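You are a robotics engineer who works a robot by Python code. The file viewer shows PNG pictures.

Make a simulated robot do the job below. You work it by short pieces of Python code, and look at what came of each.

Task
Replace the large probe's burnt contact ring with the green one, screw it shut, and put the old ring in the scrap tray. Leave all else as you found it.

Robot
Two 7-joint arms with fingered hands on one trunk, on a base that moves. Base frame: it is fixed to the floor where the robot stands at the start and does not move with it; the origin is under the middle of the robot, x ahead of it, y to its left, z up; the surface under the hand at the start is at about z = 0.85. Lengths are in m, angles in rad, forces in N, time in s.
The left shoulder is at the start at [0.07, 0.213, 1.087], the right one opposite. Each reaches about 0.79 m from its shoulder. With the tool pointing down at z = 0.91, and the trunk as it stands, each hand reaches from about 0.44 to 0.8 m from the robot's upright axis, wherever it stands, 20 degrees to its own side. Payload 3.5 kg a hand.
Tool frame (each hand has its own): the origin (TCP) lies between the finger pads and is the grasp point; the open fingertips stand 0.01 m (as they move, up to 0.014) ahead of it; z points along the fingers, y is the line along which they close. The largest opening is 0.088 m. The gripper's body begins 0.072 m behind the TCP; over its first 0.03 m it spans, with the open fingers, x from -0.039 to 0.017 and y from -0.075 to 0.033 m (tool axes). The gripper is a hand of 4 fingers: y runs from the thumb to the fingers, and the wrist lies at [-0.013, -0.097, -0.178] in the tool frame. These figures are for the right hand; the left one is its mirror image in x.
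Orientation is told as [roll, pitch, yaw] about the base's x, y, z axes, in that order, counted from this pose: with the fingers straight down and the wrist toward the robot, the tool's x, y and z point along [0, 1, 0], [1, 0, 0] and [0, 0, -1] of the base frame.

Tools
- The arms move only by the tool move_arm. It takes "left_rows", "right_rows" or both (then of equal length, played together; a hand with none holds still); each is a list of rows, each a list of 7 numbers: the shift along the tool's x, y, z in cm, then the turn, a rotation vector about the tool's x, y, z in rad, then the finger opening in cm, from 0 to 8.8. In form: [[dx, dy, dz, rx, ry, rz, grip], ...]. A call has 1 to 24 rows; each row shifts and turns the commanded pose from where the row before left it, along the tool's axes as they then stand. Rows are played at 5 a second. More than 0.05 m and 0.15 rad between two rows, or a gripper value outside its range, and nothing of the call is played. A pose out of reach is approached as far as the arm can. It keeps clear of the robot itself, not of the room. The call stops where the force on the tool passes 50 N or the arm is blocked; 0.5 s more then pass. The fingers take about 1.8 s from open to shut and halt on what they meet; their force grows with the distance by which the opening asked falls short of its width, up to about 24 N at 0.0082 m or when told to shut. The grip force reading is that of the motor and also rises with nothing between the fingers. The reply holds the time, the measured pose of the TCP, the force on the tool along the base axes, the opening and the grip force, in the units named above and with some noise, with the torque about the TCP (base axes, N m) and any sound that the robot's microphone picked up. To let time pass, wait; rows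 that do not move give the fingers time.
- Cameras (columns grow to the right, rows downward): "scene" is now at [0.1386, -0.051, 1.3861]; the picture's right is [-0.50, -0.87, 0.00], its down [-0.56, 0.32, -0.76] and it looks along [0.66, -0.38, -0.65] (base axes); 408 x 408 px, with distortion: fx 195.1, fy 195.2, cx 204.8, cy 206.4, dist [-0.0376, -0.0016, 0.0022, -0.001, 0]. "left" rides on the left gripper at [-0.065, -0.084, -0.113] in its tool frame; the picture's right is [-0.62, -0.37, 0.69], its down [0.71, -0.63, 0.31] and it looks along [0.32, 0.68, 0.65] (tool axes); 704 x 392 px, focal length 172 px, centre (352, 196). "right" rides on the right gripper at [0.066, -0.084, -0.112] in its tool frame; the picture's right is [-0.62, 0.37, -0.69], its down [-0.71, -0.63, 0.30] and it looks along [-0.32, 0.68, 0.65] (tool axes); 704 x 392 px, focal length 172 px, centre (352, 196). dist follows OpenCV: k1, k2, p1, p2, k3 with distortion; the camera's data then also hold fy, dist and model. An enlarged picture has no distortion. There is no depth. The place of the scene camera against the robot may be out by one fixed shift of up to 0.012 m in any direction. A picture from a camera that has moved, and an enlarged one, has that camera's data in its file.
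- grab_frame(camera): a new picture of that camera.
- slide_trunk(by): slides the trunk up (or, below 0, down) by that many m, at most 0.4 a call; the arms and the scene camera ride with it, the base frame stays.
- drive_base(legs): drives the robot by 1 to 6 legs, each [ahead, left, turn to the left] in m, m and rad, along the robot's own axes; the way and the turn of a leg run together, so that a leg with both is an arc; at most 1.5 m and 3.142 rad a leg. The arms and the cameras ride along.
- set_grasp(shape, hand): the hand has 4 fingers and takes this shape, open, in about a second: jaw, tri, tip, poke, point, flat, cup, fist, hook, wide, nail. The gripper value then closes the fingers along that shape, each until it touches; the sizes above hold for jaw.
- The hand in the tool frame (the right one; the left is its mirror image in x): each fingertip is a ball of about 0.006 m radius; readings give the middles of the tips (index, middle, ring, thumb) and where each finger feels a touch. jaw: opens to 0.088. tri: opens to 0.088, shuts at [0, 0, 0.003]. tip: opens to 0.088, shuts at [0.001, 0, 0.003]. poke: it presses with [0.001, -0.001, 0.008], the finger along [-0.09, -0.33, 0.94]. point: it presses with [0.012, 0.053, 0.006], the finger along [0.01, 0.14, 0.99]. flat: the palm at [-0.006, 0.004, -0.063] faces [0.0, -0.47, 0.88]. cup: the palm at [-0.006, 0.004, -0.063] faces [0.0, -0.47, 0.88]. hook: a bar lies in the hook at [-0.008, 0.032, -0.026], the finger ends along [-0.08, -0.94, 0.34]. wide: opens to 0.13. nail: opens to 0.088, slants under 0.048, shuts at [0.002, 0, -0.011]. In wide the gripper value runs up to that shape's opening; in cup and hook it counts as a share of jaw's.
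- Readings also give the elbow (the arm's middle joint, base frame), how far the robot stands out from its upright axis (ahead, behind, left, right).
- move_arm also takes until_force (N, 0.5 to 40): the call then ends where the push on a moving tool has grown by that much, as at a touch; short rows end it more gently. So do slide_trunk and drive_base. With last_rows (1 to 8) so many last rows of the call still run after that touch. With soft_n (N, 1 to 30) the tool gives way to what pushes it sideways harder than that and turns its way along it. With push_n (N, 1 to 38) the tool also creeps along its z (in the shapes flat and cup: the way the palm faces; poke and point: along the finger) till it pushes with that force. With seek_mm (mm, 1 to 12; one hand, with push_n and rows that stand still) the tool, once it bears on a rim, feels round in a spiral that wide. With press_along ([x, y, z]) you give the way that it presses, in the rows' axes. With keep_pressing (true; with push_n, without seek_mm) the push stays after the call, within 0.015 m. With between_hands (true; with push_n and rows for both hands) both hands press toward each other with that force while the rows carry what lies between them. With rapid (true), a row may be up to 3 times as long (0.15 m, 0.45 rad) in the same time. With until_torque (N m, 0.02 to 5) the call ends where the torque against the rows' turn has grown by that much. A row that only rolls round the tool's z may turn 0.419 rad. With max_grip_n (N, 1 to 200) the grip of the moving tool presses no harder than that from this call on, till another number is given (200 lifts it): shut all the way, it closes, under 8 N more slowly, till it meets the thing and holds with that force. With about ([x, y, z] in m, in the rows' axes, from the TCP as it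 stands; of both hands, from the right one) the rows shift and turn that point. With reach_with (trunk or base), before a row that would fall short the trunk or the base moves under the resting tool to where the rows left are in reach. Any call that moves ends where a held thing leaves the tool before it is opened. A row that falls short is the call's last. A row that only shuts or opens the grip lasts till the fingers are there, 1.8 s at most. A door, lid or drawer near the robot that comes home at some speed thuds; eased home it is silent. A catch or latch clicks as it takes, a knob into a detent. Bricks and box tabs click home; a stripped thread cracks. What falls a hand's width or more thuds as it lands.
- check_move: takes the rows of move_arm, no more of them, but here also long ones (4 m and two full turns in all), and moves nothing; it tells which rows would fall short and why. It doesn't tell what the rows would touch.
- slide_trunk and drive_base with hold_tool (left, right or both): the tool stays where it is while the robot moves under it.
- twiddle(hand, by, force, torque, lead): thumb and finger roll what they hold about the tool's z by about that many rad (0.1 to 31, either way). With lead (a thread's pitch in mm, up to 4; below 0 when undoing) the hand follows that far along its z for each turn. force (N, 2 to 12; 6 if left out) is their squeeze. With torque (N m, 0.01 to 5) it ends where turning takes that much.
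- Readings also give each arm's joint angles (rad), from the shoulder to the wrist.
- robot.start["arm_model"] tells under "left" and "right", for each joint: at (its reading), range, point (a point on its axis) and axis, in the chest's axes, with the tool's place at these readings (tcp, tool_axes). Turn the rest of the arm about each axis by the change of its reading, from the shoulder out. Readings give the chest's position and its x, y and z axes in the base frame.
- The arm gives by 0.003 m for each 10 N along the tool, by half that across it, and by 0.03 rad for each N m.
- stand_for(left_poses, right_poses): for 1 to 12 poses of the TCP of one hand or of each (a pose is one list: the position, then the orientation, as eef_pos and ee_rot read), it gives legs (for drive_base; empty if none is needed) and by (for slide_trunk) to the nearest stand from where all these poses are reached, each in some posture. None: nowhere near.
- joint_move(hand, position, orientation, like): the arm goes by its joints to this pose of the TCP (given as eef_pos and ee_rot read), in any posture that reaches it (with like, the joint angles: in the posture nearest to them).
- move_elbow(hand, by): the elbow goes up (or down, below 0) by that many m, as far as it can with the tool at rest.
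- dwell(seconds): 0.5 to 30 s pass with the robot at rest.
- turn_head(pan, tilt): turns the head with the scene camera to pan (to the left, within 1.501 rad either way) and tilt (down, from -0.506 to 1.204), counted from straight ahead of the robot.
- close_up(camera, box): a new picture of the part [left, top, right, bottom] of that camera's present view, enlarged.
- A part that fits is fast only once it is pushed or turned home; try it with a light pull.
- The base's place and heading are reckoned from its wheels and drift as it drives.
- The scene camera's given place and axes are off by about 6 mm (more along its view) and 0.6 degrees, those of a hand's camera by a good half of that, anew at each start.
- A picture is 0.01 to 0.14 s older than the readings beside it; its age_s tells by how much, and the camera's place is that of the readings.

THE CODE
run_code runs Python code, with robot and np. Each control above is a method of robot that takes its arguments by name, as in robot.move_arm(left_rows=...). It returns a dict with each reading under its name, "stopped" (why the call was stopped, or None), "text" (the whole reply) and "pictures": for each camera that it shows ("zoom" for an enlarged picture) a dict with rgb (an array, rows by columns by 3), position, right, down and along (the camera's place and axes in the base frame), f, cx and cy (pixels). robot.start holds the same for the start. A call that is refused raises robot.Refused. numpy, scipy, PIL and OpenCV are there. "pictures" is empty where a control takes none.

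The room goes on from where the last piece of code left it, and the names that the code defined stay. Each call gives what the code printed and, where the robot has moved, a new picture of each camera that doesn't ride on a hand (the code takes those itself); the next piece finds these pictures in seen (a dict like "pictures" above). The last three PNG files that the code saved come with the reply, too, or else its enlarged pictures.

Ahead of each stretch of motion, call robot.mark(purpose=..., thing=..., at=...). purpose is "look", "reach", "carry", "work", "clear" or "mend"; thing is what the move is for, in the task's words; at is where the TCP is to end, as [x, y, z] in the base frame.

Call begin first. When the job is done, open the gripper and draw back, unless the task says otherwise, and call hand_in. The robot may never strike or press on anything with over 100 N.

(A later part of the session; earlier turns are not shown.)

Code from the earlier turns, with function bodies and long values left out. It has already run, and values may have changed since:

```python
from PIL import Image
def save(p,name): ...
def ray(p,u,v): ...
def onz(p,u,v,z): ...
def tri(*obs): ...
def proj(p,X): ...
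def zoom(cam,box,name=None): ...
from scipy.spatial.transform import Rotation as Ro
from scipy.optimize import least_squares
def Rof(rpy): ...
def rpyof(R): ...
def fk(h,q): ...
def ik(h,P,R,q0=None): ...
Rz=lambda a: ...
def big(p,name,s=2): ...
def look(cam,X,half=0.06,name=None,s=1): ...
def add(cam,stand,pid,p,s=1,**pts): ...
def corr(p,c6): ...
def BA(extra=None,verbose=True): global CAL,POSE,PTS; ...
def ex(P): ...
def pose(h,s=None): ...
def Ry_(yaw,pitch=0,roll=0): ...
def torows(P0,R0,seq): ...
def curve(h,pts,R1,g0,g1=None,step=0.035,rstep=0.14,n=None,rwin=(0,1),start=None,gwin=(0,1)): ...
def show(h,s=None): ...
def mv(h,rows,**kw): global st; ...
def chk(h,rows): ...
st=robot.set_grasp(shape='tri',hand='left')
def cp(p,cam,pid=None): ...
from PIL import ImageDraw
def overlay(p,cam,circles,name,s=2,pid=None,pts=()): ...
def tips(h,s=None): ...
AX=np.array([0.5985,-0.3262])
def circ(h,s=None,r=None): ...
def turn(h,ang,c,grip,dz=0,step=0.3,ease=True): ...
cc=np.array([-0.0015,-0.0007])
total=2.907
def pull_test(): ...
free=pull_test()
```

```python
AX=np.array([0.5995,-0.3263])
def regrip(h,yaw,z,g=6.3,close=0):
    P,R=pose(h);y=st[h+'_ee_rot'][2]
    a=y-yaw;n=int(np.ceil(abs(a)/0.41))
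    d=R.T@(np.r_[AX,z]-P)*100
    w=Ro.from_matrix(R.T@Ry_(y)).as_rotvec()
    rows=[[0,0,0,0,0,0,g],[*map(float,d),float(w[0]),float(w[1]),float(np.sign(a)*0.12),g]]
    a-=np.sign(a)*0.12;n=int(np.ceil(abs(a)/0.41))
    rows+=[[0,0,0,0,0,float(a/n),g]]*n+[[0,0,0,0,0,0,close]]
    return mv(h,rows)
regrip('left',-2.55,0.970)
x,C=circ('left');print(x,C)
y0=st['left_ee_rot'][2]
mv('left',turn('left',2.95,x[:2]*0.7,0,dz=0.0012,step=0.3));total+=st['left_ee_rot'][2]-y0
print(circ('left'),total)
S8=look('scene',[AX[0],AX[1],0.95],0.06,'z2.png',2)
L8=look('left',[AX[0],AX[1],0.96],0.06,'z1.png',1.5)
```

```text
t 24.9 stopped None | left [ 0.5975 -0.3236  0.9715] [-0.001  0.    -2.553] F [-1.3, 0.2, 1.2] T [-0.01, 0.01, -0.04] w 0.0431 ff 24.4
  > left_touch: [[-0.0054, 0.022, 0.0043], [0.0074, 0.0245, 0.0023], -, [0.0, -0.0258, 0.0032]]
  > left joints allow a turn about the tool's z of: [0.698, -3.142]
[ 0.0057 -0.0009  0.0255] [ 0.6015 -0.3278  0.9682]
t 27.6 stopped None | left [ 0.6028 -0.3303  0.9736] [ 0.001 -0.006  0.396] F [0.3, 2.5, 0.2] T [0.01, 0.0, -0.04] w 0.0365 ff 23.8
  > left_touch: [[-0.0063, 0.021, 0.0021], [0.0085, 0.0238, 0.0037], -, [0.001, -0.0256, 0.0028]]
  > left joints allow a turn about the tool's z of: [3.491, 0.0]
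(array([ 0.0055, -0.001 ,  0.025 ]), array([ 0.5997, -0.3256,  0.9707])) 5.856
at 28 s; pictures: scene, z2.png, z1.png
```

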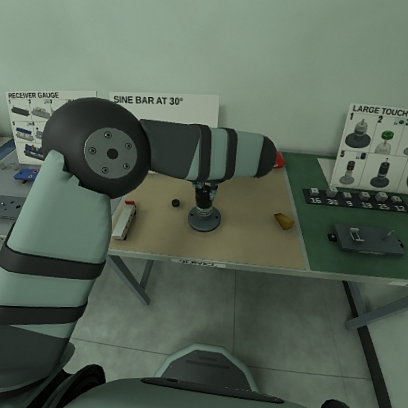

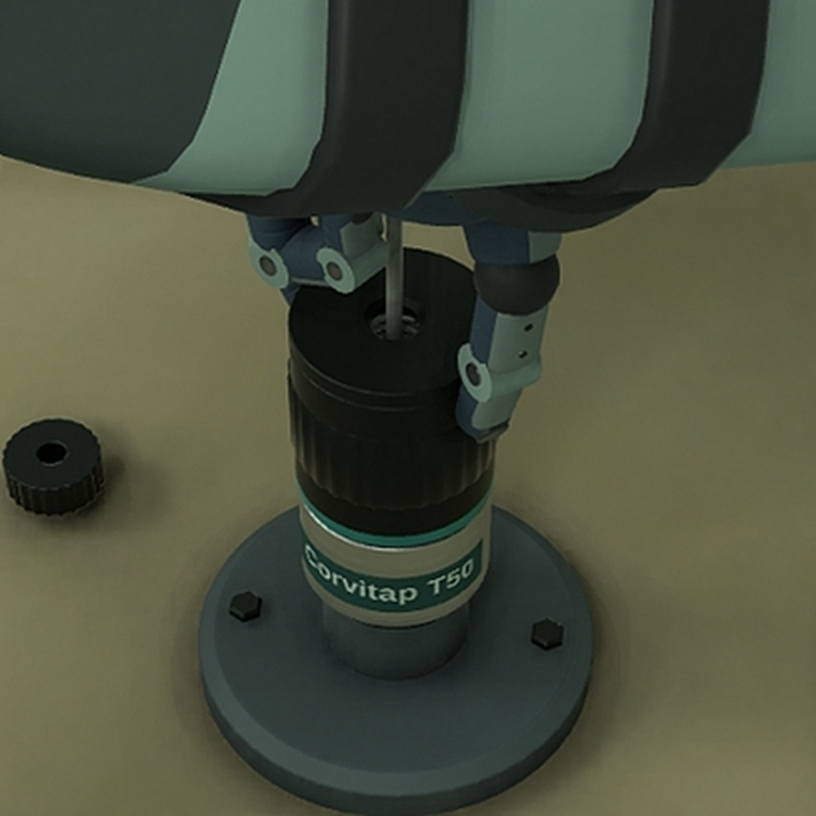

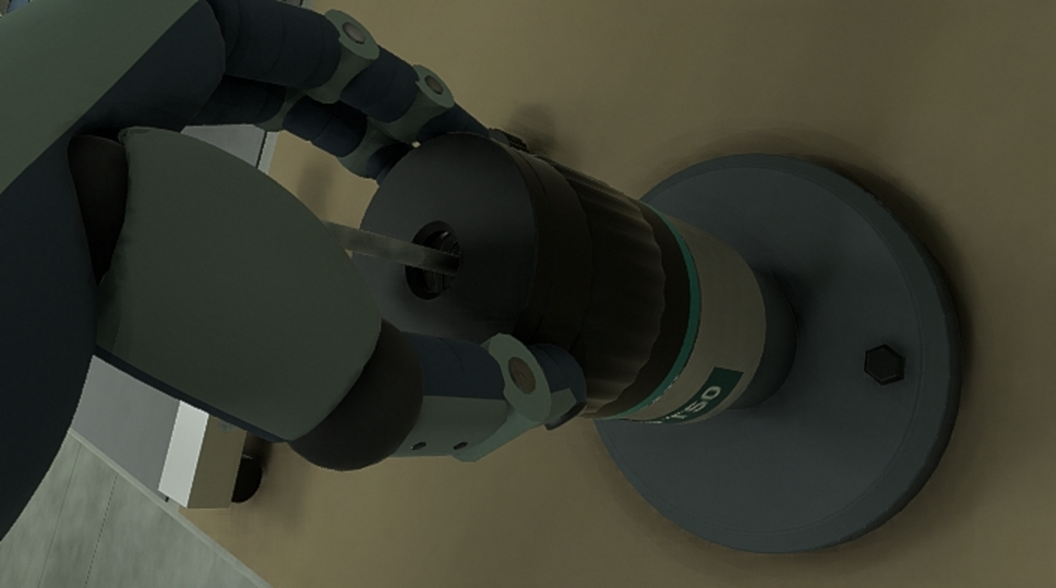

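```python
free=pull_test();print(free)
```

```text
t 28.4 stopped None | left [ 0.6026 -0.3302  0.974 ] [ 0.003 -0.003  0.397] F [1.3, 3.4, -2.9] T [0.05, -0.04, -0.05] w 0.0365 ff 24.0
  > left_touch: [[-0.0061, 0.0218, 0.0038], [0.0076, 0.023, 0.0027], -, [0.0011, -0.027, 0.0023]]
  > left joints allow a turn about the tool's z of: [3.491, 0.0]
rise 0.00039999999999995595 df -3.1
True
at 28 s; pictures: scene
```

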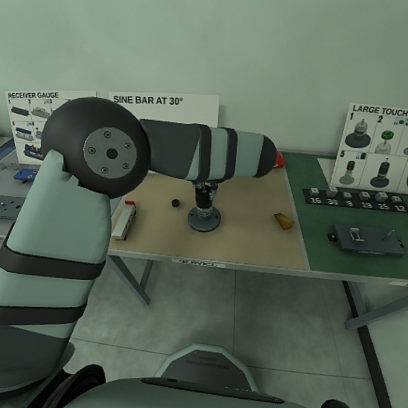

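```python
CMD={'left':(np.array([0.6023,-0.3301,0.9757]),Ry_(0.397)),'right':pose('right')}
def apply(P,R,rows):
    for r in rows:
        P=P+R@np.array(r[:3])/100;R=R@Ro.from_rotvec(r[3:6]).as_matrix()
    return P,R
def track(h,rows,kw):
    if st['stopped'] or any(k in kw for k in('push_n','soft_n','seek_mm')): CMD[h]=pose(h)
    else: CMD[h]=apply(*CMD[h],rows)
    P,R=pose(h);print('   meas-cmd mm',(P-CMD[h][0])*1000,Ro.from_matrix(R@CMD[h][1].T).as_rotvec())
def mv(h,rows,**kw):
    global st
    st=robot.move_arm(**{h+'_rows':rows},**kw);show(h);track(h,rows,kw);return st
def regrip(h,yaw,z,g=6.3,close=0):
    P,R=CMD[h];y=rpyof(R)[2]
    a=y-yaw
    d=R.T@(np.r_[AX,z]-P)*100
    w=Ro.from_matrix(R.T@Ry_(y-np.sign(a)*0.12)).as_rotvec()
    rows=[[0,0,0,0,0,0,g],[*map(float,d),*map(float,w),g]]
    a-=np.sign(a)*0.12;n=int(np.ceil(abs(a)/0.41))
    rows+=[[0,0,0,0,0,float(a/n),g]]*n+[[0,0,0,0,0,0,close]]
    return mv(h,rows)
AX=np.array([0.5998,-0.3263])
regrip('left',-2.55,0.9715)
x,C=circ('left');print(x,C)
y0=st['left_ee_rot'][2]
P,R=CMD['left'];c=(R.T@(np.r_[AX,P[2]]-P))[:2]
mv('left',turn('left',2.95,c,0,dz=0.0018,step=0.3));total+=st['left_ee_rot'][2]-y0
print(circ('left'),total)
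S8=look('scene',[AX[0],AX[1],0.95],0.06,'z2.png',2)
```

```text
t 33.8 stopped None | left [ 0.5999 -0.3268  0.9706] [-0.001  0.    -2.55 ] F [0.1, 0.2, -0.2] T [0.02, 0.0, -0.01] w 0.0447 ff 24.7
  > left_touch: [[-0.0079, 0.0244, 0.0028], [0.0059, 0.0245, 0.0036], -, [0.0005, -0.0254, 0.0037]]
  > left joints allow a turn about the tool's z of: [0.698, -2.967]
   meas-cmd mm [ 0.1 -0.5 -0.9] [ 0.0008  0.0006 -0.    ]
[-0.0008 -0.      0.0254] [ 0.5995 -0.3261  0.9672]
t 36.4 stopped None | left [ 0.6013 -0.3255  0.9726] [ 0.005 -0.005  0.395] F [-2.4, 2.9, -3.3] T [0.02, -0.02, -0.05] w 0.0366 ff 24.3
  > left_touch: [[-0.0075, 0.0241, 0.0025], [0.006, 0.0245, 0.004], -, [0.0011, -0.0251, 0.0026]]
  > left joints allow a turn about the tool's z of: [3.665, 0.0]
   meas-cmd mm [ 1.5  0.8 -0.7] [ 0.0065 -0.0027 -0.005 ]
(array([-0.    ,  0.0001,  0.0252]), array([ 0.6014, -0.3255,  0.9696])) 8.801
at 36 s; pictures: scene, z2.png
```

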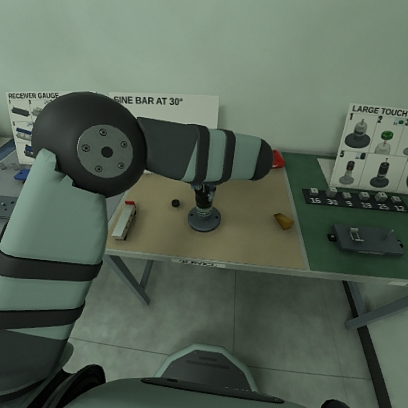

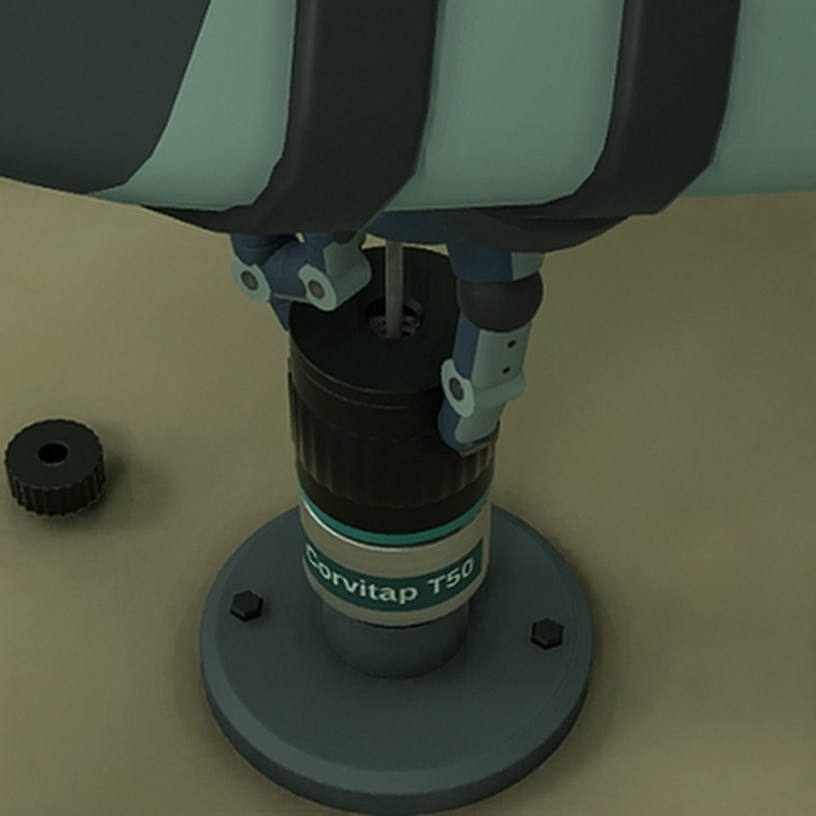

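```python
def stroke_off(z):
    global total
    regrip('left',-2.55,z)
    y0=st['left_ee_rot'][2]
    P,R=CMD['left'];c=(R.T@(np.r_[AX,P[2]]-P))[:2]
    mv('left',turn('left',2.95,c,0,dz=0.003,step=0.33));total+=st['left_ee_rot'][2]-y0
    print(circ('left'),total)
stroke_off(0.972)
S8=look('scene',[AX[0],AX[1],0.95],0.06,'z2.png',2)
```

```text
t 41.7 stopped None | left [ 0.5999 -0.3273  0.9717] [-0.002  0.001 -2.552] F [-0.3, 0.2, 0.8] T [-0.05, 0.0, -0.04] w 0.0448 ff 24.3
  > left_touch: [[-0.0067, 0.0246, 0.0038], [0.0061, 0.0238, 0.0026], -, [0.001, -0.0245, 0.0024]]
  > left joints allow a turn about the tool's z of: [0.698, -2.967]
   meas-cmd mm [ 0.1 -1.  -0.3] [ 0.0022  0.0003 -0.002 ]
t 44.2 stopped None | left [ 0.6006 -0.3282  0.973 ] [ 0.004 -0.002  0.4  ] F [-0.7, 1.0, -3.2] T [0.02, -0.01, -0.02] w 0.0367 ff 24.0
  > left_touch: [[-0.0071, 0.0242, 0.0029], [0.0071, 0.0252, 0.0033], -, [0.0011, -0.0244, 0.0023]]
  > left joints allow a turn about the tool's z of: [3.665, 0.0]
   meas-cmd mm [ 0.8 -1.9 -2. ] [ 0.0045 -0.0003  0.    ]
(array([0.0017, 0.0007, 0.0251]), array([ 0.6006, -0.3264,  0.9702])) 11.753
at 44 s; pictures: scene, z2.png
```

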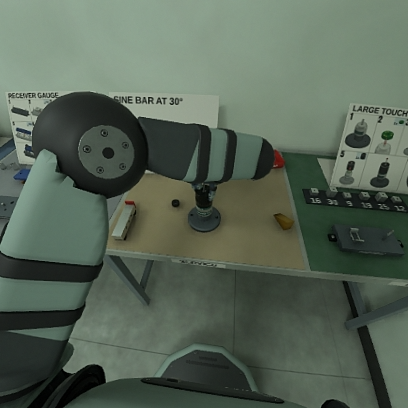

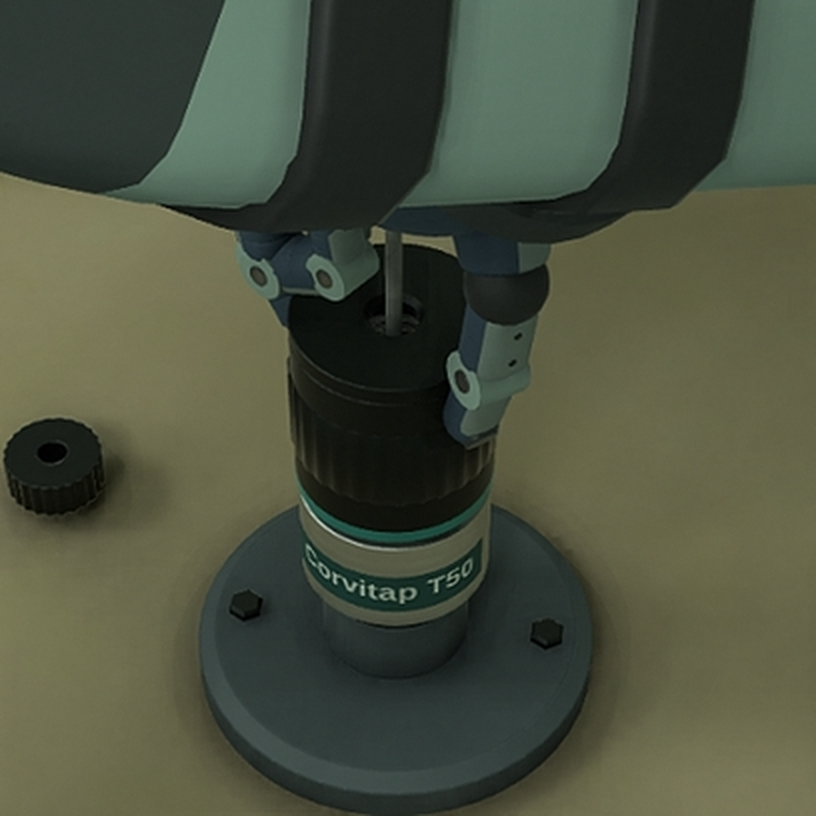

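```python
AX=np.array([0.6000,-0.3262])
stroke_off(0.9727)
S8=look('scene',[AX[0],AX[1],0.95],0.06,'z2.png',2)
```

```text
t 48.7 stopped None | left [ 0.6007 -0.3283  0.973 ] [-0.002 -0.001 -2.553] F [0.8, 0.5, -0.2] T [-0.01, -0.05, -0.01] w 0.0444 ff 24.2
  > left_touch: [[-0.0073, 0.0237, 0.005], [0.0055, 0.0245, 0.0041], -, [0.0002, -0.0264, 0.0029]]
  > left joints allow a turn about the tool's z of: [0.698, -2.967]
   meas-cmd mm [ 0.7 -2.1  0.3] [ 0.0011  0.0019 -0.003 ]
t 51.1 stopped None | left [ 0.6001 -0.3256  0.9735] [ 0.004 -0.004  0.399] F [-0.5, 1.7, -2.0] T [0.02, 0.06, -0.05] w 0.0368 ff 23.8
  > left_touch: [[-0.0066, 0.0245, 0.0026], [0.0066, 0.0236, 0.0031], -, [0.0002, -0.0248, 0.0024]]
  > left joints allow a turn about the tool's z of: [3.665, 0.0]
   meas-cmd mm [ 0.1  0.6 -2.2] [ 0.0052 -0.0021 -0.001 ]
(array([-0.0016,  0.0001,  0.0249]), array([ 0.6008, -0.3271,  0.9708])) 14.705
at 51 s; pictures: scene, z2.png
```

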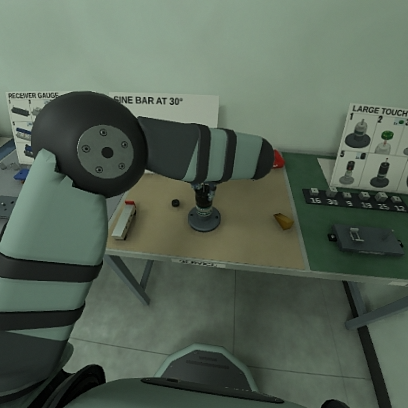

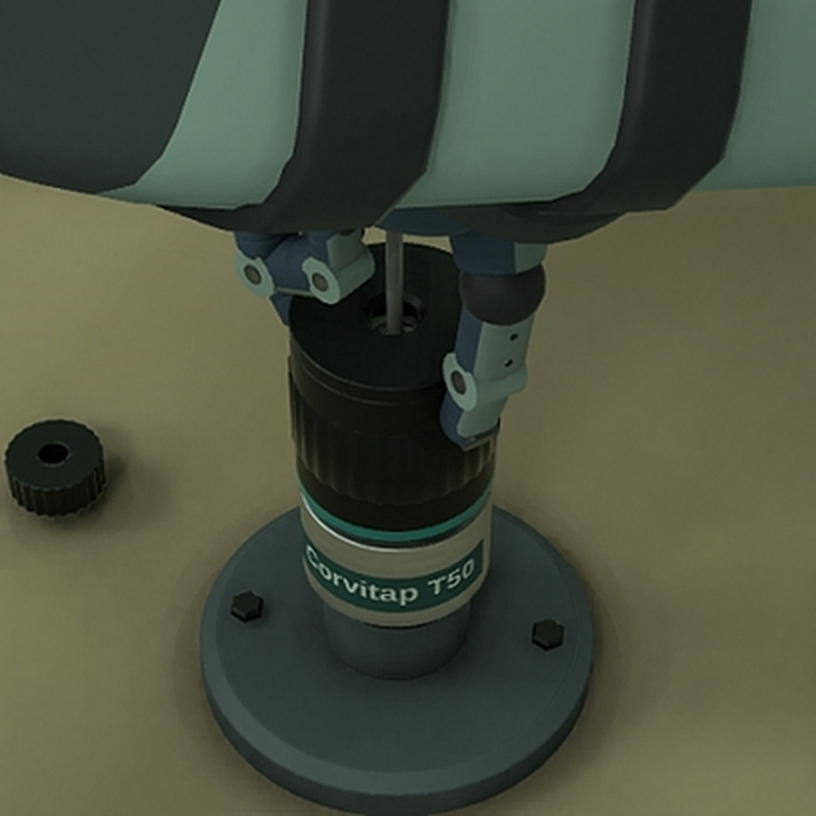

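```python
z0=st['left_eef_pos'][2]
mv('left',[[0,0,-0.15,0,0,0,0]]*4,until_force=4)
print(st['left_eef_pos'][2]-z0)
S8=look('scene',[AX[0],AX[1],0.95],0.06,'z2.png',2)
```

```text
t 52.3 stopped stopped in row 3 (left hand): the force on the tool changed by as much as was asked; the commanded pose now lies on the row's line, as far along as the tool got | left [ 0.5999 -0.3253  0.9735] [ 0.004 -0.004  0.394] F [-0.8, 2.6, -0.6] T [0.04, 0.0, -0.04] w 0.0367 ff 24.2
  > left_touch: [[-0.0071, 0.0242, 0.003], [0.0067, 0.0239, 0.0043], -, [-0.0005, -0.0254, 0.0038]]
  > left joints allow a turn about the tool's z of: [3.665, 0.0]
  > stopped in row 3 (left hand): the force on the tool changed by as much as was asked; the commanded pose now lies on the row's line, as far along as the tool got
   meas-cmd mm [0. 0. 0.] [0. 0. 0.]
0.0
at 52 s; pictures: scene, z2.png
```

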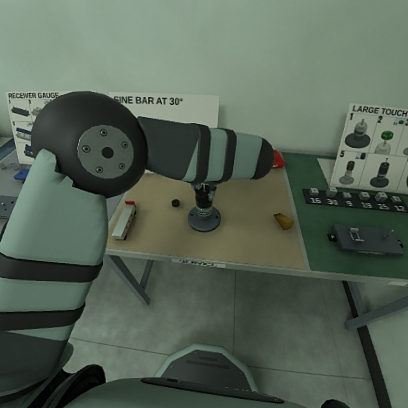

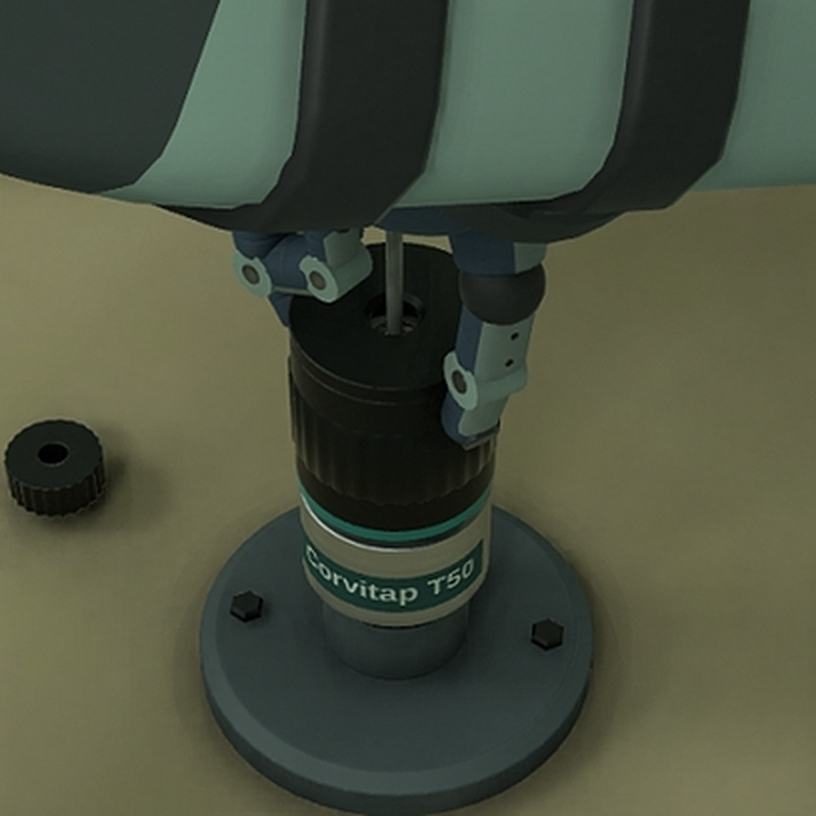

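```python
CMD['left']=(np.r_[AX,0.9737],Ry_(0.4))
stroke_off(0.9733)
S8=look('scene',[AX[0],AX[1],0.95],0.06,'z2.png',2)
```

```text
t 57.0 stopped None | left [ 0.6018 -0.328   0.9747] [-0.002 -0.001 -2.549] F [1.0, -0.4, 1.0] T [0.02, -0.06, 0.02] w 0.0392 ff 24.0
  > left_touch: [[-0.007, 0.0254, 0.003], [0.0052, 0.0255, 0.0032], -, [-0.0008, -0.0248, 0.0024]]
  > left joints allow a turn about the tool's z of: [0.698, -2.967]
   meas-cmd mm [ 1.8 -1.8  1.4] [0.0011 0.0019 0.001 ]
t 59.4 stopped None | left [ 0.5997 -0.3266  0.9756] [ 0.008 -0.006  0.398] F [-2.0, 3.0, -1.7] T [-0.01, 0.09, -0.05] w 0.037 ff 24.0
  > left_touch: [[-0.0065, 0.0249, 0.0023], [0.0069, 0.0241, 0.003], -, [0.0011, -0.0248, 0.0018]]
  > left joints allow a turn about the tool's z of: [3.665, 0.0]
   meas-cmd mm [-0.3 -0.4 -0.7] [ 0.0097 -0.0024 -0.002 ]
(array([-0.0012,  0.0003,  0.0252]), array([ 0.6004, -0.3276,  0.9732])) 17.652
at 59 s; pictures: scene, z2.png
```

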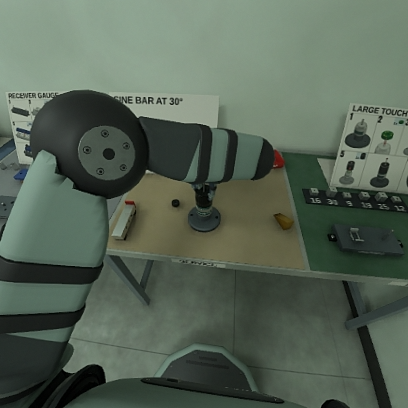

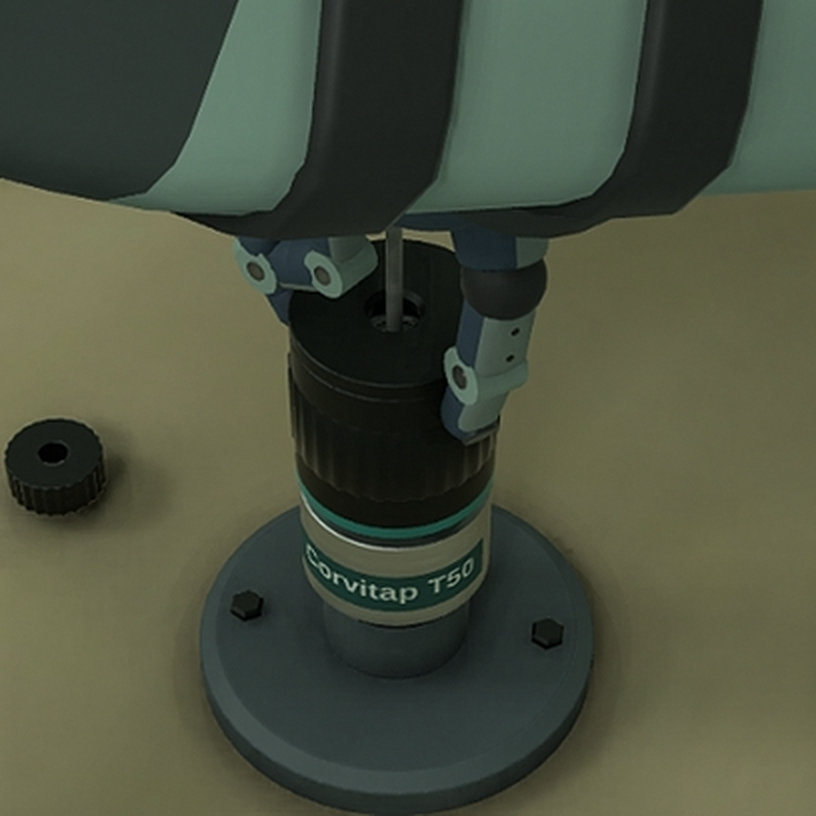

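```python
z0=st['left_eef_pos'][2];keep=CMD['left']
mv('left',[[0,0,-0.15,0,0,0,0]]*4,until_force=4)
print(st['left_eef_pos'][2]-z0)
if st['stopped']:
    CMD['left']=(np.r_[keep[0][:2],st['left_eef_pos'][2]],keep[1])
    stroke_off(0.9745)
S8=look('scene',[AX[0],AX[1],0.95],0.06,'z2.png',2)
```

```text
t 60.5 stopped stopped in row 3 (left hand): the force on the tool changed by as much as was asked; the commanded pose now lies on the row's line, as far along as the tool got | left [ 0.5997 -0.3264  0.9756] [ 0.001 -0.001  0.4  ] F [-2.1, 2.6, -0.8] T [0.0, 0.01, -0.04] w 0.037 ff 23.5
  > left_touch: [[-0.007, 0.0245, 0.0029], [0.0066, 0.0238, 0.0025], -, [-0.0001, -0.0249, 0.002]]
  > left joints allow a turn about the tool's z of: [3.665, 0.0]
  > stopped in row 3 (left hand): the force on the tool changed by as much as was asked; the commanded pose now lies on the row's line, as far along as the tool got
   meas-cmd mm [0. 0. 0.] [0. 0. 0.]
0.0
t 65.8 stopped None | left [ 0.6006 -0.3278  0.9732] [-0.001 -0.002 -2.549] F [0.4, -0.9, -0.4] T [0.01, -0.02, -0.03] w 0.0441 ff 24.2
  > left_touch: [[-0.0071, 0.0239, 0.0032], [0.006, 0.0231, 0.0035], -, [-0.0002, -0.0253, 0.0023]]
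  > left joints allow a turn about the tool's z of: [0.698, -2.967]
   meas-cmd mm [ 0.6 -1.6 -1.3] [-0.0003  0.0022  0.001 ]
t 68.4 stopped None | left [ 0.5997 -0.3252  0.9769] [ 0.003 -0.004  0.4  ] F [0.3, 0.7, -0.8] T [0.03, -0.03, -0.01] w 0.0368 ff 24.3
  > left_touch: [[-0.0064, 0.0238, 0.0039], [0.0082, 0.0228, 0.0037], -, [-0.0019, -0.0242, 0.0028]]
  > left joints allow a turn about the tool's z of: [3.665, 0.0]
   meas-cmd mm [-0.3  1.  -0.6] [ 0.0043 -0.0025  0.    ]
(array([-0.0007,  0.0001,  0.0244]), array([ 0.6001, -0.3258,  0.9734])) 20.601
at 68 s; pictures: scene, z2.png
```

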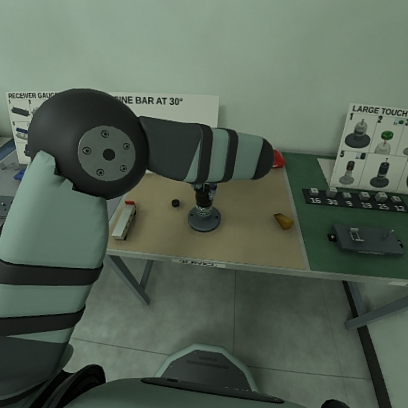

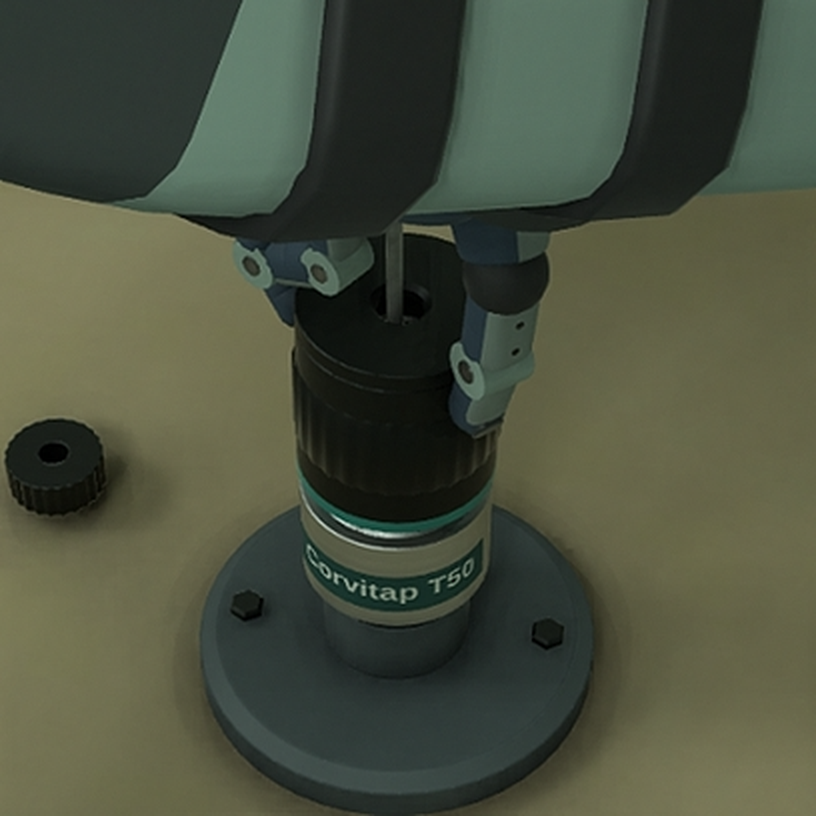

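```python
PARK_CAP=np.array([0.594,-0.1695])
robot.mark(purpose='carry',thing="large probe's cap",at=[PARK_CAP[0],PARK_CAP[1],0.893])
cap_off=(np.array(st['left_eef_pos']),st['left_ee_rot'])
L9=look('left',[AX[0],AX[1],0.96],0.06,'z0.png',1.5)
P,R=CMD['left']
mv('left',curve('left',[[P[0]+0.0003,P[1]+0.0006,P[2]+0.05]],R,0,start=CMD['left'],step=0.01),until_force=5)
S9=look('scene',[AX[0],AX[1],0.96],0.06,'z2.png',2)
L9b=look('left',[AX[0],AX[1],0.96],0.07,'z1.png',1.5)
```

```text
t 71.6 stopped None | left [ 0.6012 -0.3265  1.0272] [ 0.006 -0.001  0.396] F [-0.9, 0.6, -0.6] T [0.0, 0.02, -0.04] w 0.0363 ff 24.2
  > left_touch: [[-0.0066, 0.0245, 0.0026], [0.007, 0.0221, 0.0035], -, [-0.0008, -0.0254, 0.0033]]
  > left joints allow a turn about the tool's z of: [3.491, 0.0]
   meas-cmd mm [ 0.9 -0.9 -0.3] [ 0.0059  0.0014 -0.004 ]
at 72 s; pictures: scene, z0.png, z2.png, z1.png
```

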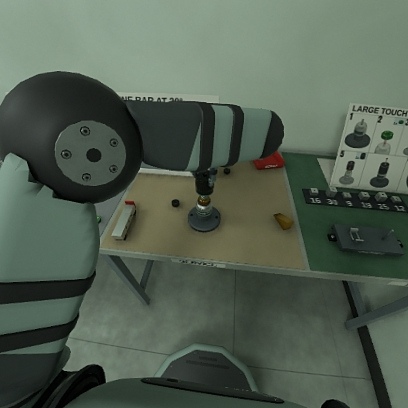

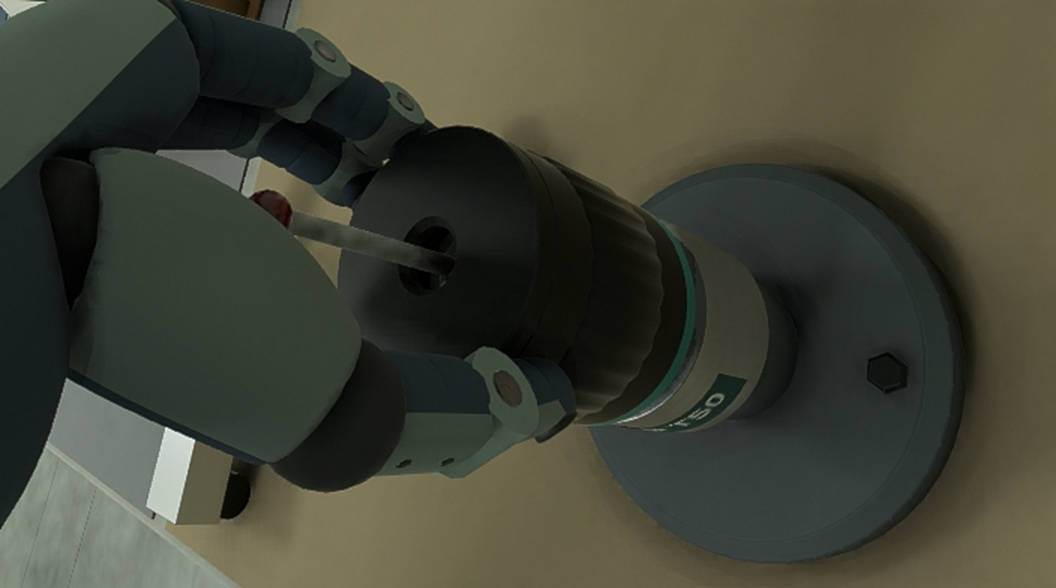

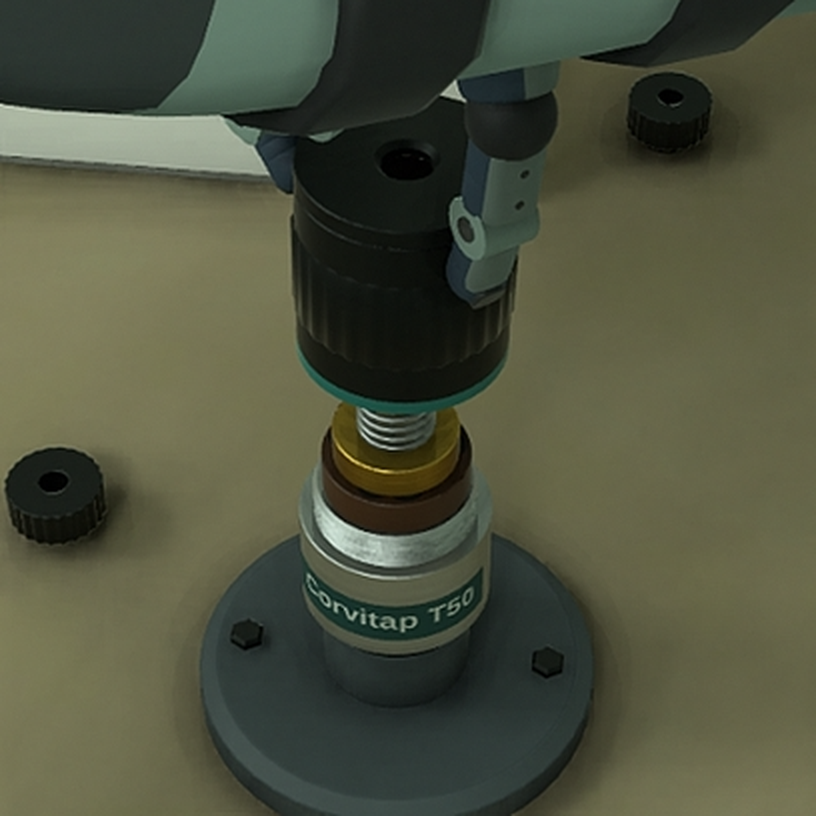

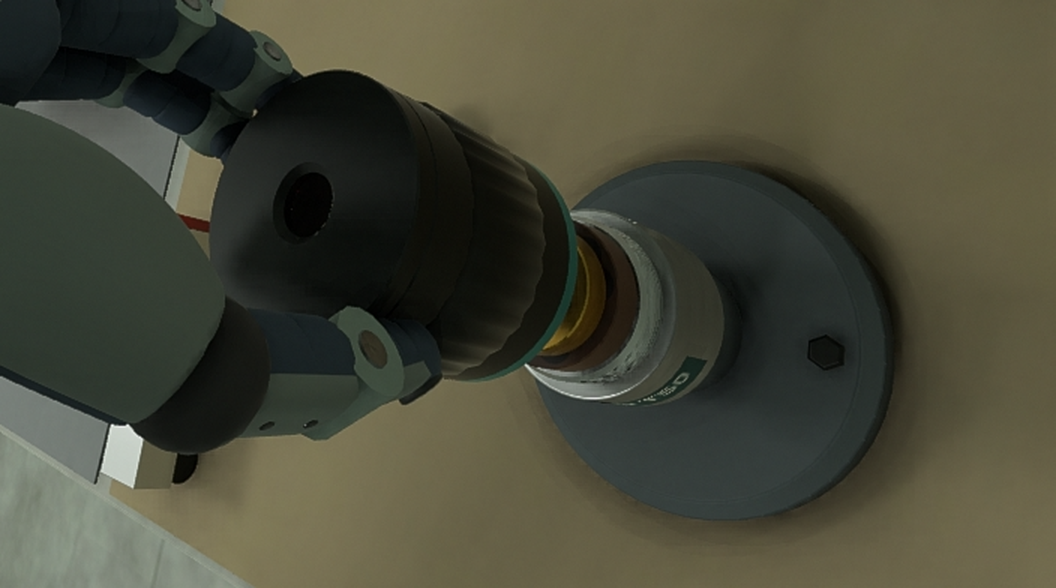

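```python
def chain(h,legs):
    """legs: list of dict(pts,R,g0,g1,...) -> rows joined, without easing at inner ends"""
    cur=CMD[h];rows=[]
    for l in legs:
        r=curve(h,start=cur,**l);rows+=r;cur=apply(*cur,r)
    return rows
P,R=CMD['left']
rows=chain('left',[dict(pts=[[P[0],P[1],1.074]],R1=R,g0=0,n=2),
  dict(pts=[[P[0],P[1],1.11],[PARK_CAP[0],PARK_CAP[1],1.12],[PARK_CAP[0],PARK_CAP[1],1.0],[PARK_CAP[0],PARK_CAP[1],0.907]],R1=Ry_(-0.5),g0=0,step=0.035,rwin=(0.08,0.9))])
cur=CMD['left']
for r in rows:
    cur=apply(*cur,[r]);print(cur[0],round(rpyof(cur[1])[2],2))
chk('left',rows)
```

```text
[ 0.6003 -0.3256  1.0507] 0.4
[ 0.6003 -0.3256  1.074 ] 0.4
[ 0.5999 -0.3159  1.0874] 0.4
[ 0.5986 -0.2823  1.0948] 0.3
[ 0.5972 -0.2483  1.0885] 0.17
[ 0.596  -0.2183  1.0713] 0.04
[ 0.5951 -0.1955  1.0452] -0.09
[ 0.5945 -0.181   1.0137] -0.21
[ 0.5942 -0.1732  0.9799] -0.34
[ 0.594  -0.1701  0.9452] -0.47
[ 0.594  -0.1695  0.9192] -0.5
[ 0.594  -0.1695  0.907 ] -0.5
every row is in reach
left fingertips at the last pose, as now bent (base frame): [[0.615, -0.189, 0.903], [0.62, -0.176, 0.904], [0.601, -0.15, 0.962], [0.569, -0.156, 0.904]]
at 72 s; pictures: scene
```

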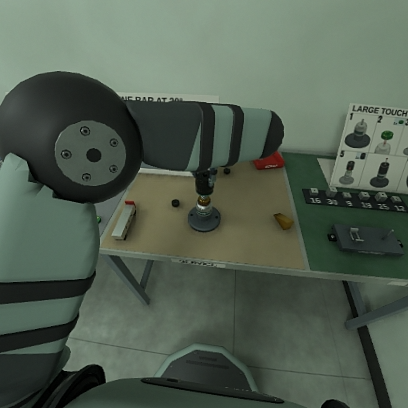

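```python
rows=chain('left',[dict(pts=[[P[0],P[1],1.082]],R1=R,g0=0,n=3),
  dict(pts=[[P[0],P[1],1.115],[PARK_CAP[0],PARK_CAP[1],1.125],[PARK_CAP[0],PARK_CAP[1],1.0],[PARK_CAP[0],PARK_CAP[1],0.907]],R1=Ry_(-0.5),g0=0,step=0.035,rwin=(0.08,0.9))])
mv('left',rows)
mv('left',[[0,0,0.3,0,0,0,0]]*7,until_force=3)
S10=look('scene',[0.597,-0.25,0.92],0.13,'z2.png',2)
L10=look('left',[PARK_CAP[0],PARK_CAP[1],0.88],0.06,'z1.png',1.5)
```

```text
t 72.4 stopped None | left [ 0.6028 -0.326   1.0646] [0.005 0.001 0.396] F [-0.6, -0.1, -1.1] T [0.04, 0.01, 0.04] w 0.0363 ff 23.6
  > left_touch: [[-0.0065, 0.0239, 0.003], [0.0079, 0.0222, 0.0023], -, [-0.0008, -0.0246, 0.0031]]
  > left hand out of reach, approached as far as the arm can: row 3 (row 3: the arm would meet the robot's body; short by 0.017 m and 0.0 rad)
  > left joints allow a turn about the tool's z of: [3.316, 0.0]
   meas-cmd mm [   8.8 -156.5  157.6] [0.0052 0.0008 0.896 ]
t 74.3 stopped None | left [ 0.6014 -0.3265  1.0431] [ 0.006 -0.001  0.396] F [-0.8, 0.0, -1.0] T [0.04, 0.02, -0.01] w 0.0363 ff 23.5
  > left_touch: [[-0.0074, 0.0245, 0.0025], [0.0062, 0.0219, 0.0033], -, [-0.0006, -0.0252, 0.0032]]
  > left joints allow a turn about the tool's z of: [3.316, 0.0]
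   meas-cmd mm [   7.4 -157.   157.1] [ 0.0061 -0.0014  0.896 ]
at 74 s; pictures: scene, z2.png, z1.png
```

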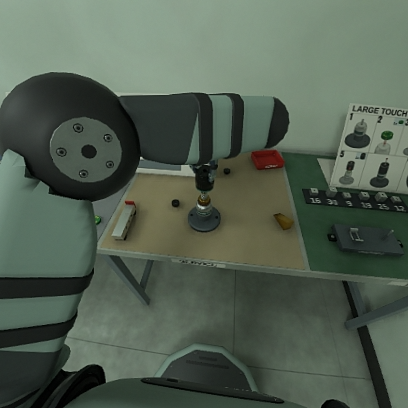

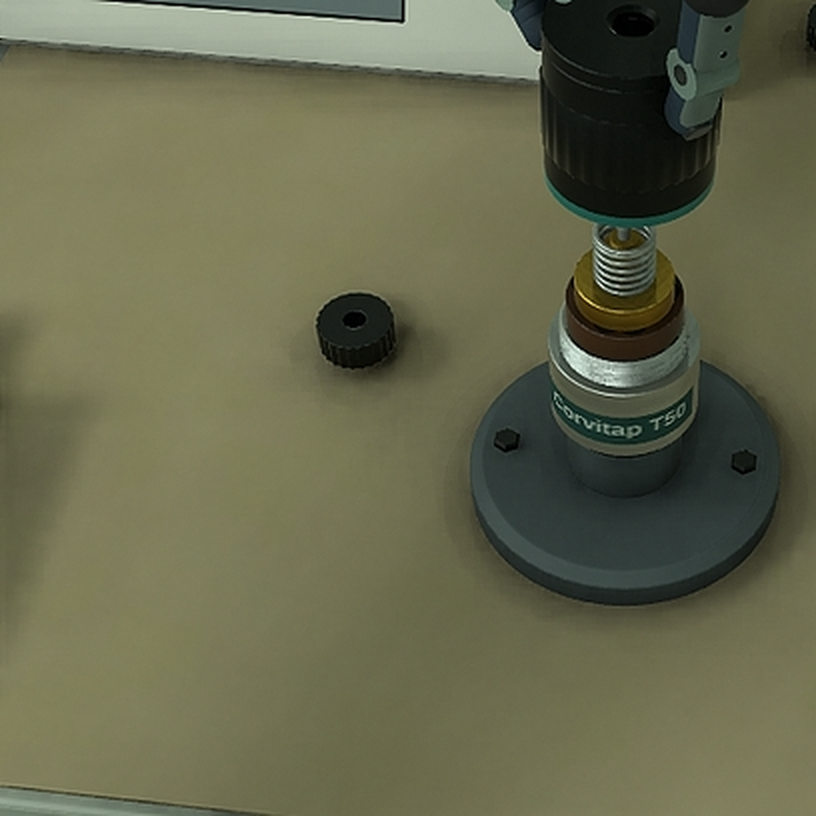

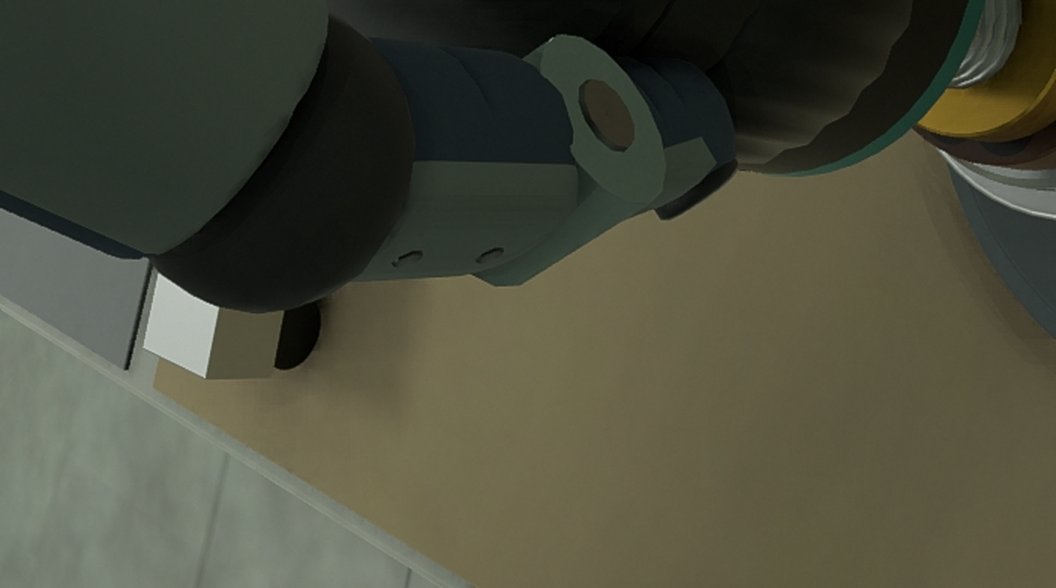

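```python
def short(t): return 'out of reach' in t or 'fall short' in t
def mv(h,rows,check=True,**kw):
    global st
    if check:
        t=robot.check_move(**{h+'_rows':rows})['text']
        if short(t): print(t);raise RuntimeError('would fall short; not moved')
    st=robot.move_arm(**{h+'_rows':rows},**kw);show(h)
    if short(st['text']):
        CMD[h]=pose(h);raise RuntimeError('fell short')
    track(h,rows,kw);return st
CMD['left']=(np.array([0.6008,-0.326,1.0435]),Ry_(0.398))
P,R=CMD['left']
rows=chain('left',[dict(pts=[[0.6003,-0.3256,1.082]],R1=Ry_(0.0),g0=0,n=3),
  dict(pts=[[0.6003,-0.3256,1.11],[PARK_CAP[0],PARK_CAP[1],1.12],[PARK_CAP[0],PARK_CAP[1],1.0],[PARK_CAP[0],PARK_CAP[1],0.907]],R1=Ry_(-0.6),g0=0,step=0.035,rwin=(0,0.7))])
mv('left',rows)
if not st['stopped']: mv('left',[[0,0,0.3,0,0,0,0]]*7,until_force=3)
S10=look('scene',[0.597,-0.25,0.92],0.13,'z2.png',2)
L10=look('left',[PARK_CAP[0],PARK_CAP[1],0.88],0.06,'z1.png',1.5)
```

```text
t 78.2 stopped None | left [ 0.5962 -0.1693  0.906 ] [ 0.004  0.003 -0.598] F [0.8, 0.0, -0.9] T [0.02, -0.01, -0.01] w 0.0361 ff 23.6
  > left_touch: [[-0.0074, 0.0242, 0.0024], [0.0067, 0.0232, 0.003], -, [-0.0007, -0.0254, 0.0031]]
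  > left joints allow a turn about the tool's z of: [3.491, -3.491]
   meas-cmd mm [ 2.2  0.2 -1. ] [0.005  0.0002 0.002 ]
t 79.9 stopped stopped in row 6 (left hand): the force on the tool changed by as much as was asked; the commanded pose now lies on the row's line, as far along as the tool got | left [ 0.5946 -0.1701  0.8957] [ 0.004  0.003 -0.598] F [-0.4, 0.1, -0.3] T [-0.02, -0.02, -0.02] w 0.0361 ff 23.9
  > left_touch: [[-0.0076, 0.0251, 0.0033], [0.0073, 0.0224, 0.0026], -, [0.0013, -0.0254, 0.0022]]
  > left joints allow a turn about the tool's z of: [3.491, -4.014]
  > stopped in row 6 (left hand): the force on the tool changed by as much as was asked; the commanded pose now lies on the row's line, as far along as the tool got
   meas-cmd mm [0. 0. 0.] [0. 0. 0.]
at 80 s; pictures: scene, z2.png, z1.png
```

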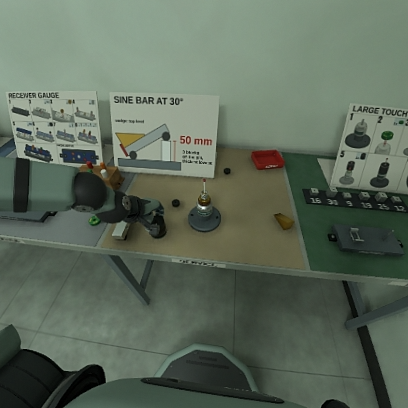

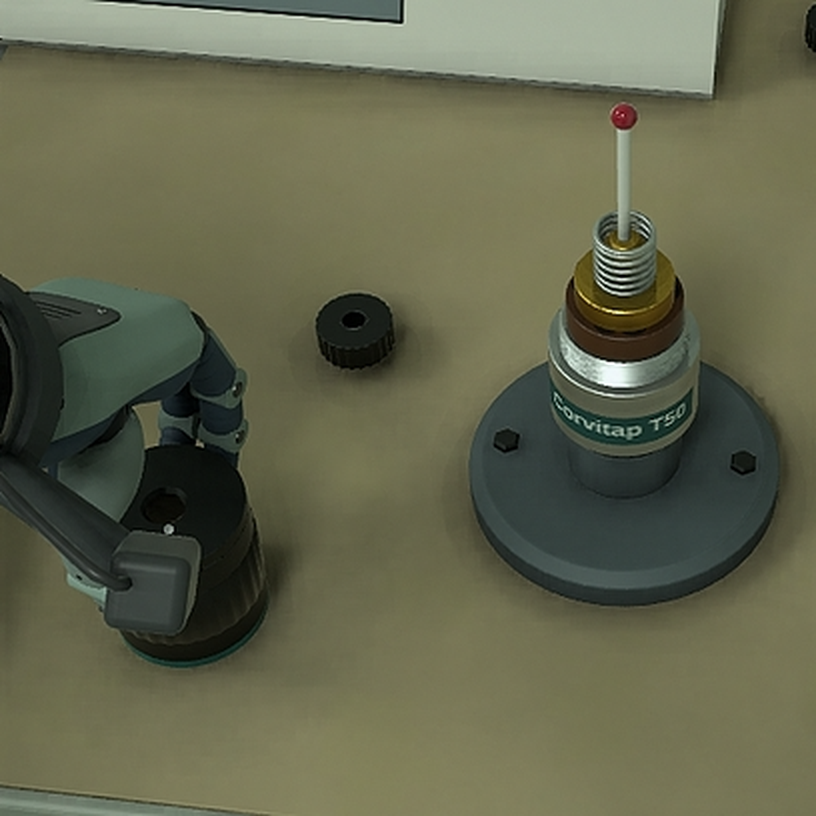

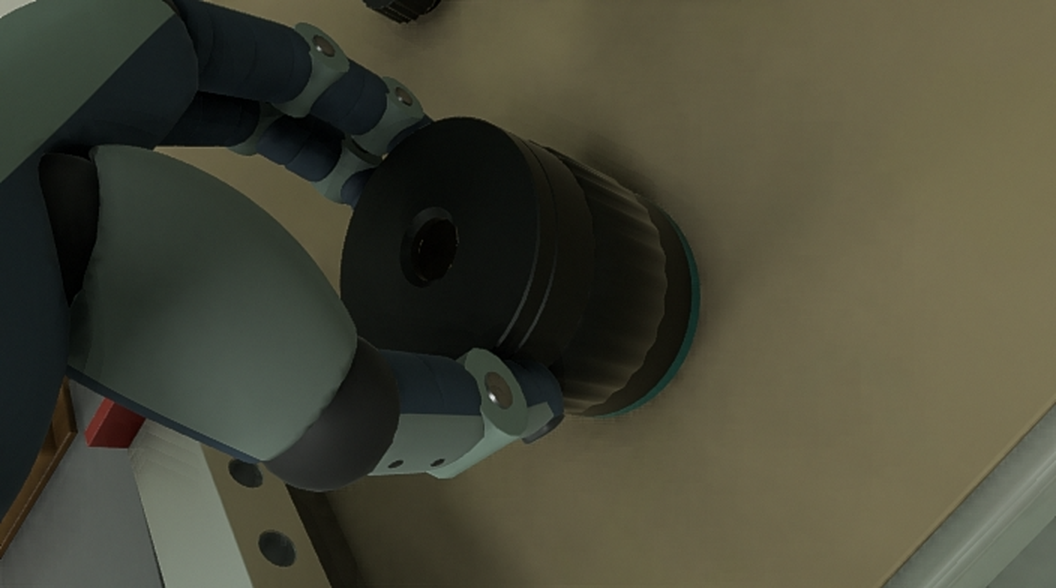

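```python
cap_park=(np.array(st['left_eef_pos']),st['left_ee_rot'],circ('left'));print(cap_park)
S11=look('scene',[0.6,-0.326,0.965],0.05);big(S11,'z0.png',2.5)
q=cp(S11,'scene','s5')
im=Image.open('z0.png');d=ImageDraw.Draw(im)
A0=PTS['captop'][:2]
nh=np.array([0.911,-0.412]);thh=np.array([0.412,0.911])
for z in np.arange(0.92,1.03,0.01):
    u,v=proj(q,np.r_[A0,z])*2.5;d.line([u-4,v,u+4,v],fill=(255,0,0));d.text((u+200,v-5),'%.2f'%z,fill=(255,255,0))
im.save('z1.png')
```

```text
(array([ 0.5946, -0.1701,  0.8957]), [0.004, 0.003, -0.598], (array([-0.0045, -0.0004,  0.0257]), array([ 0.5917, -0.1736,  0.893 ])))
at 80 s; pictures: z0.png, z1.png
```

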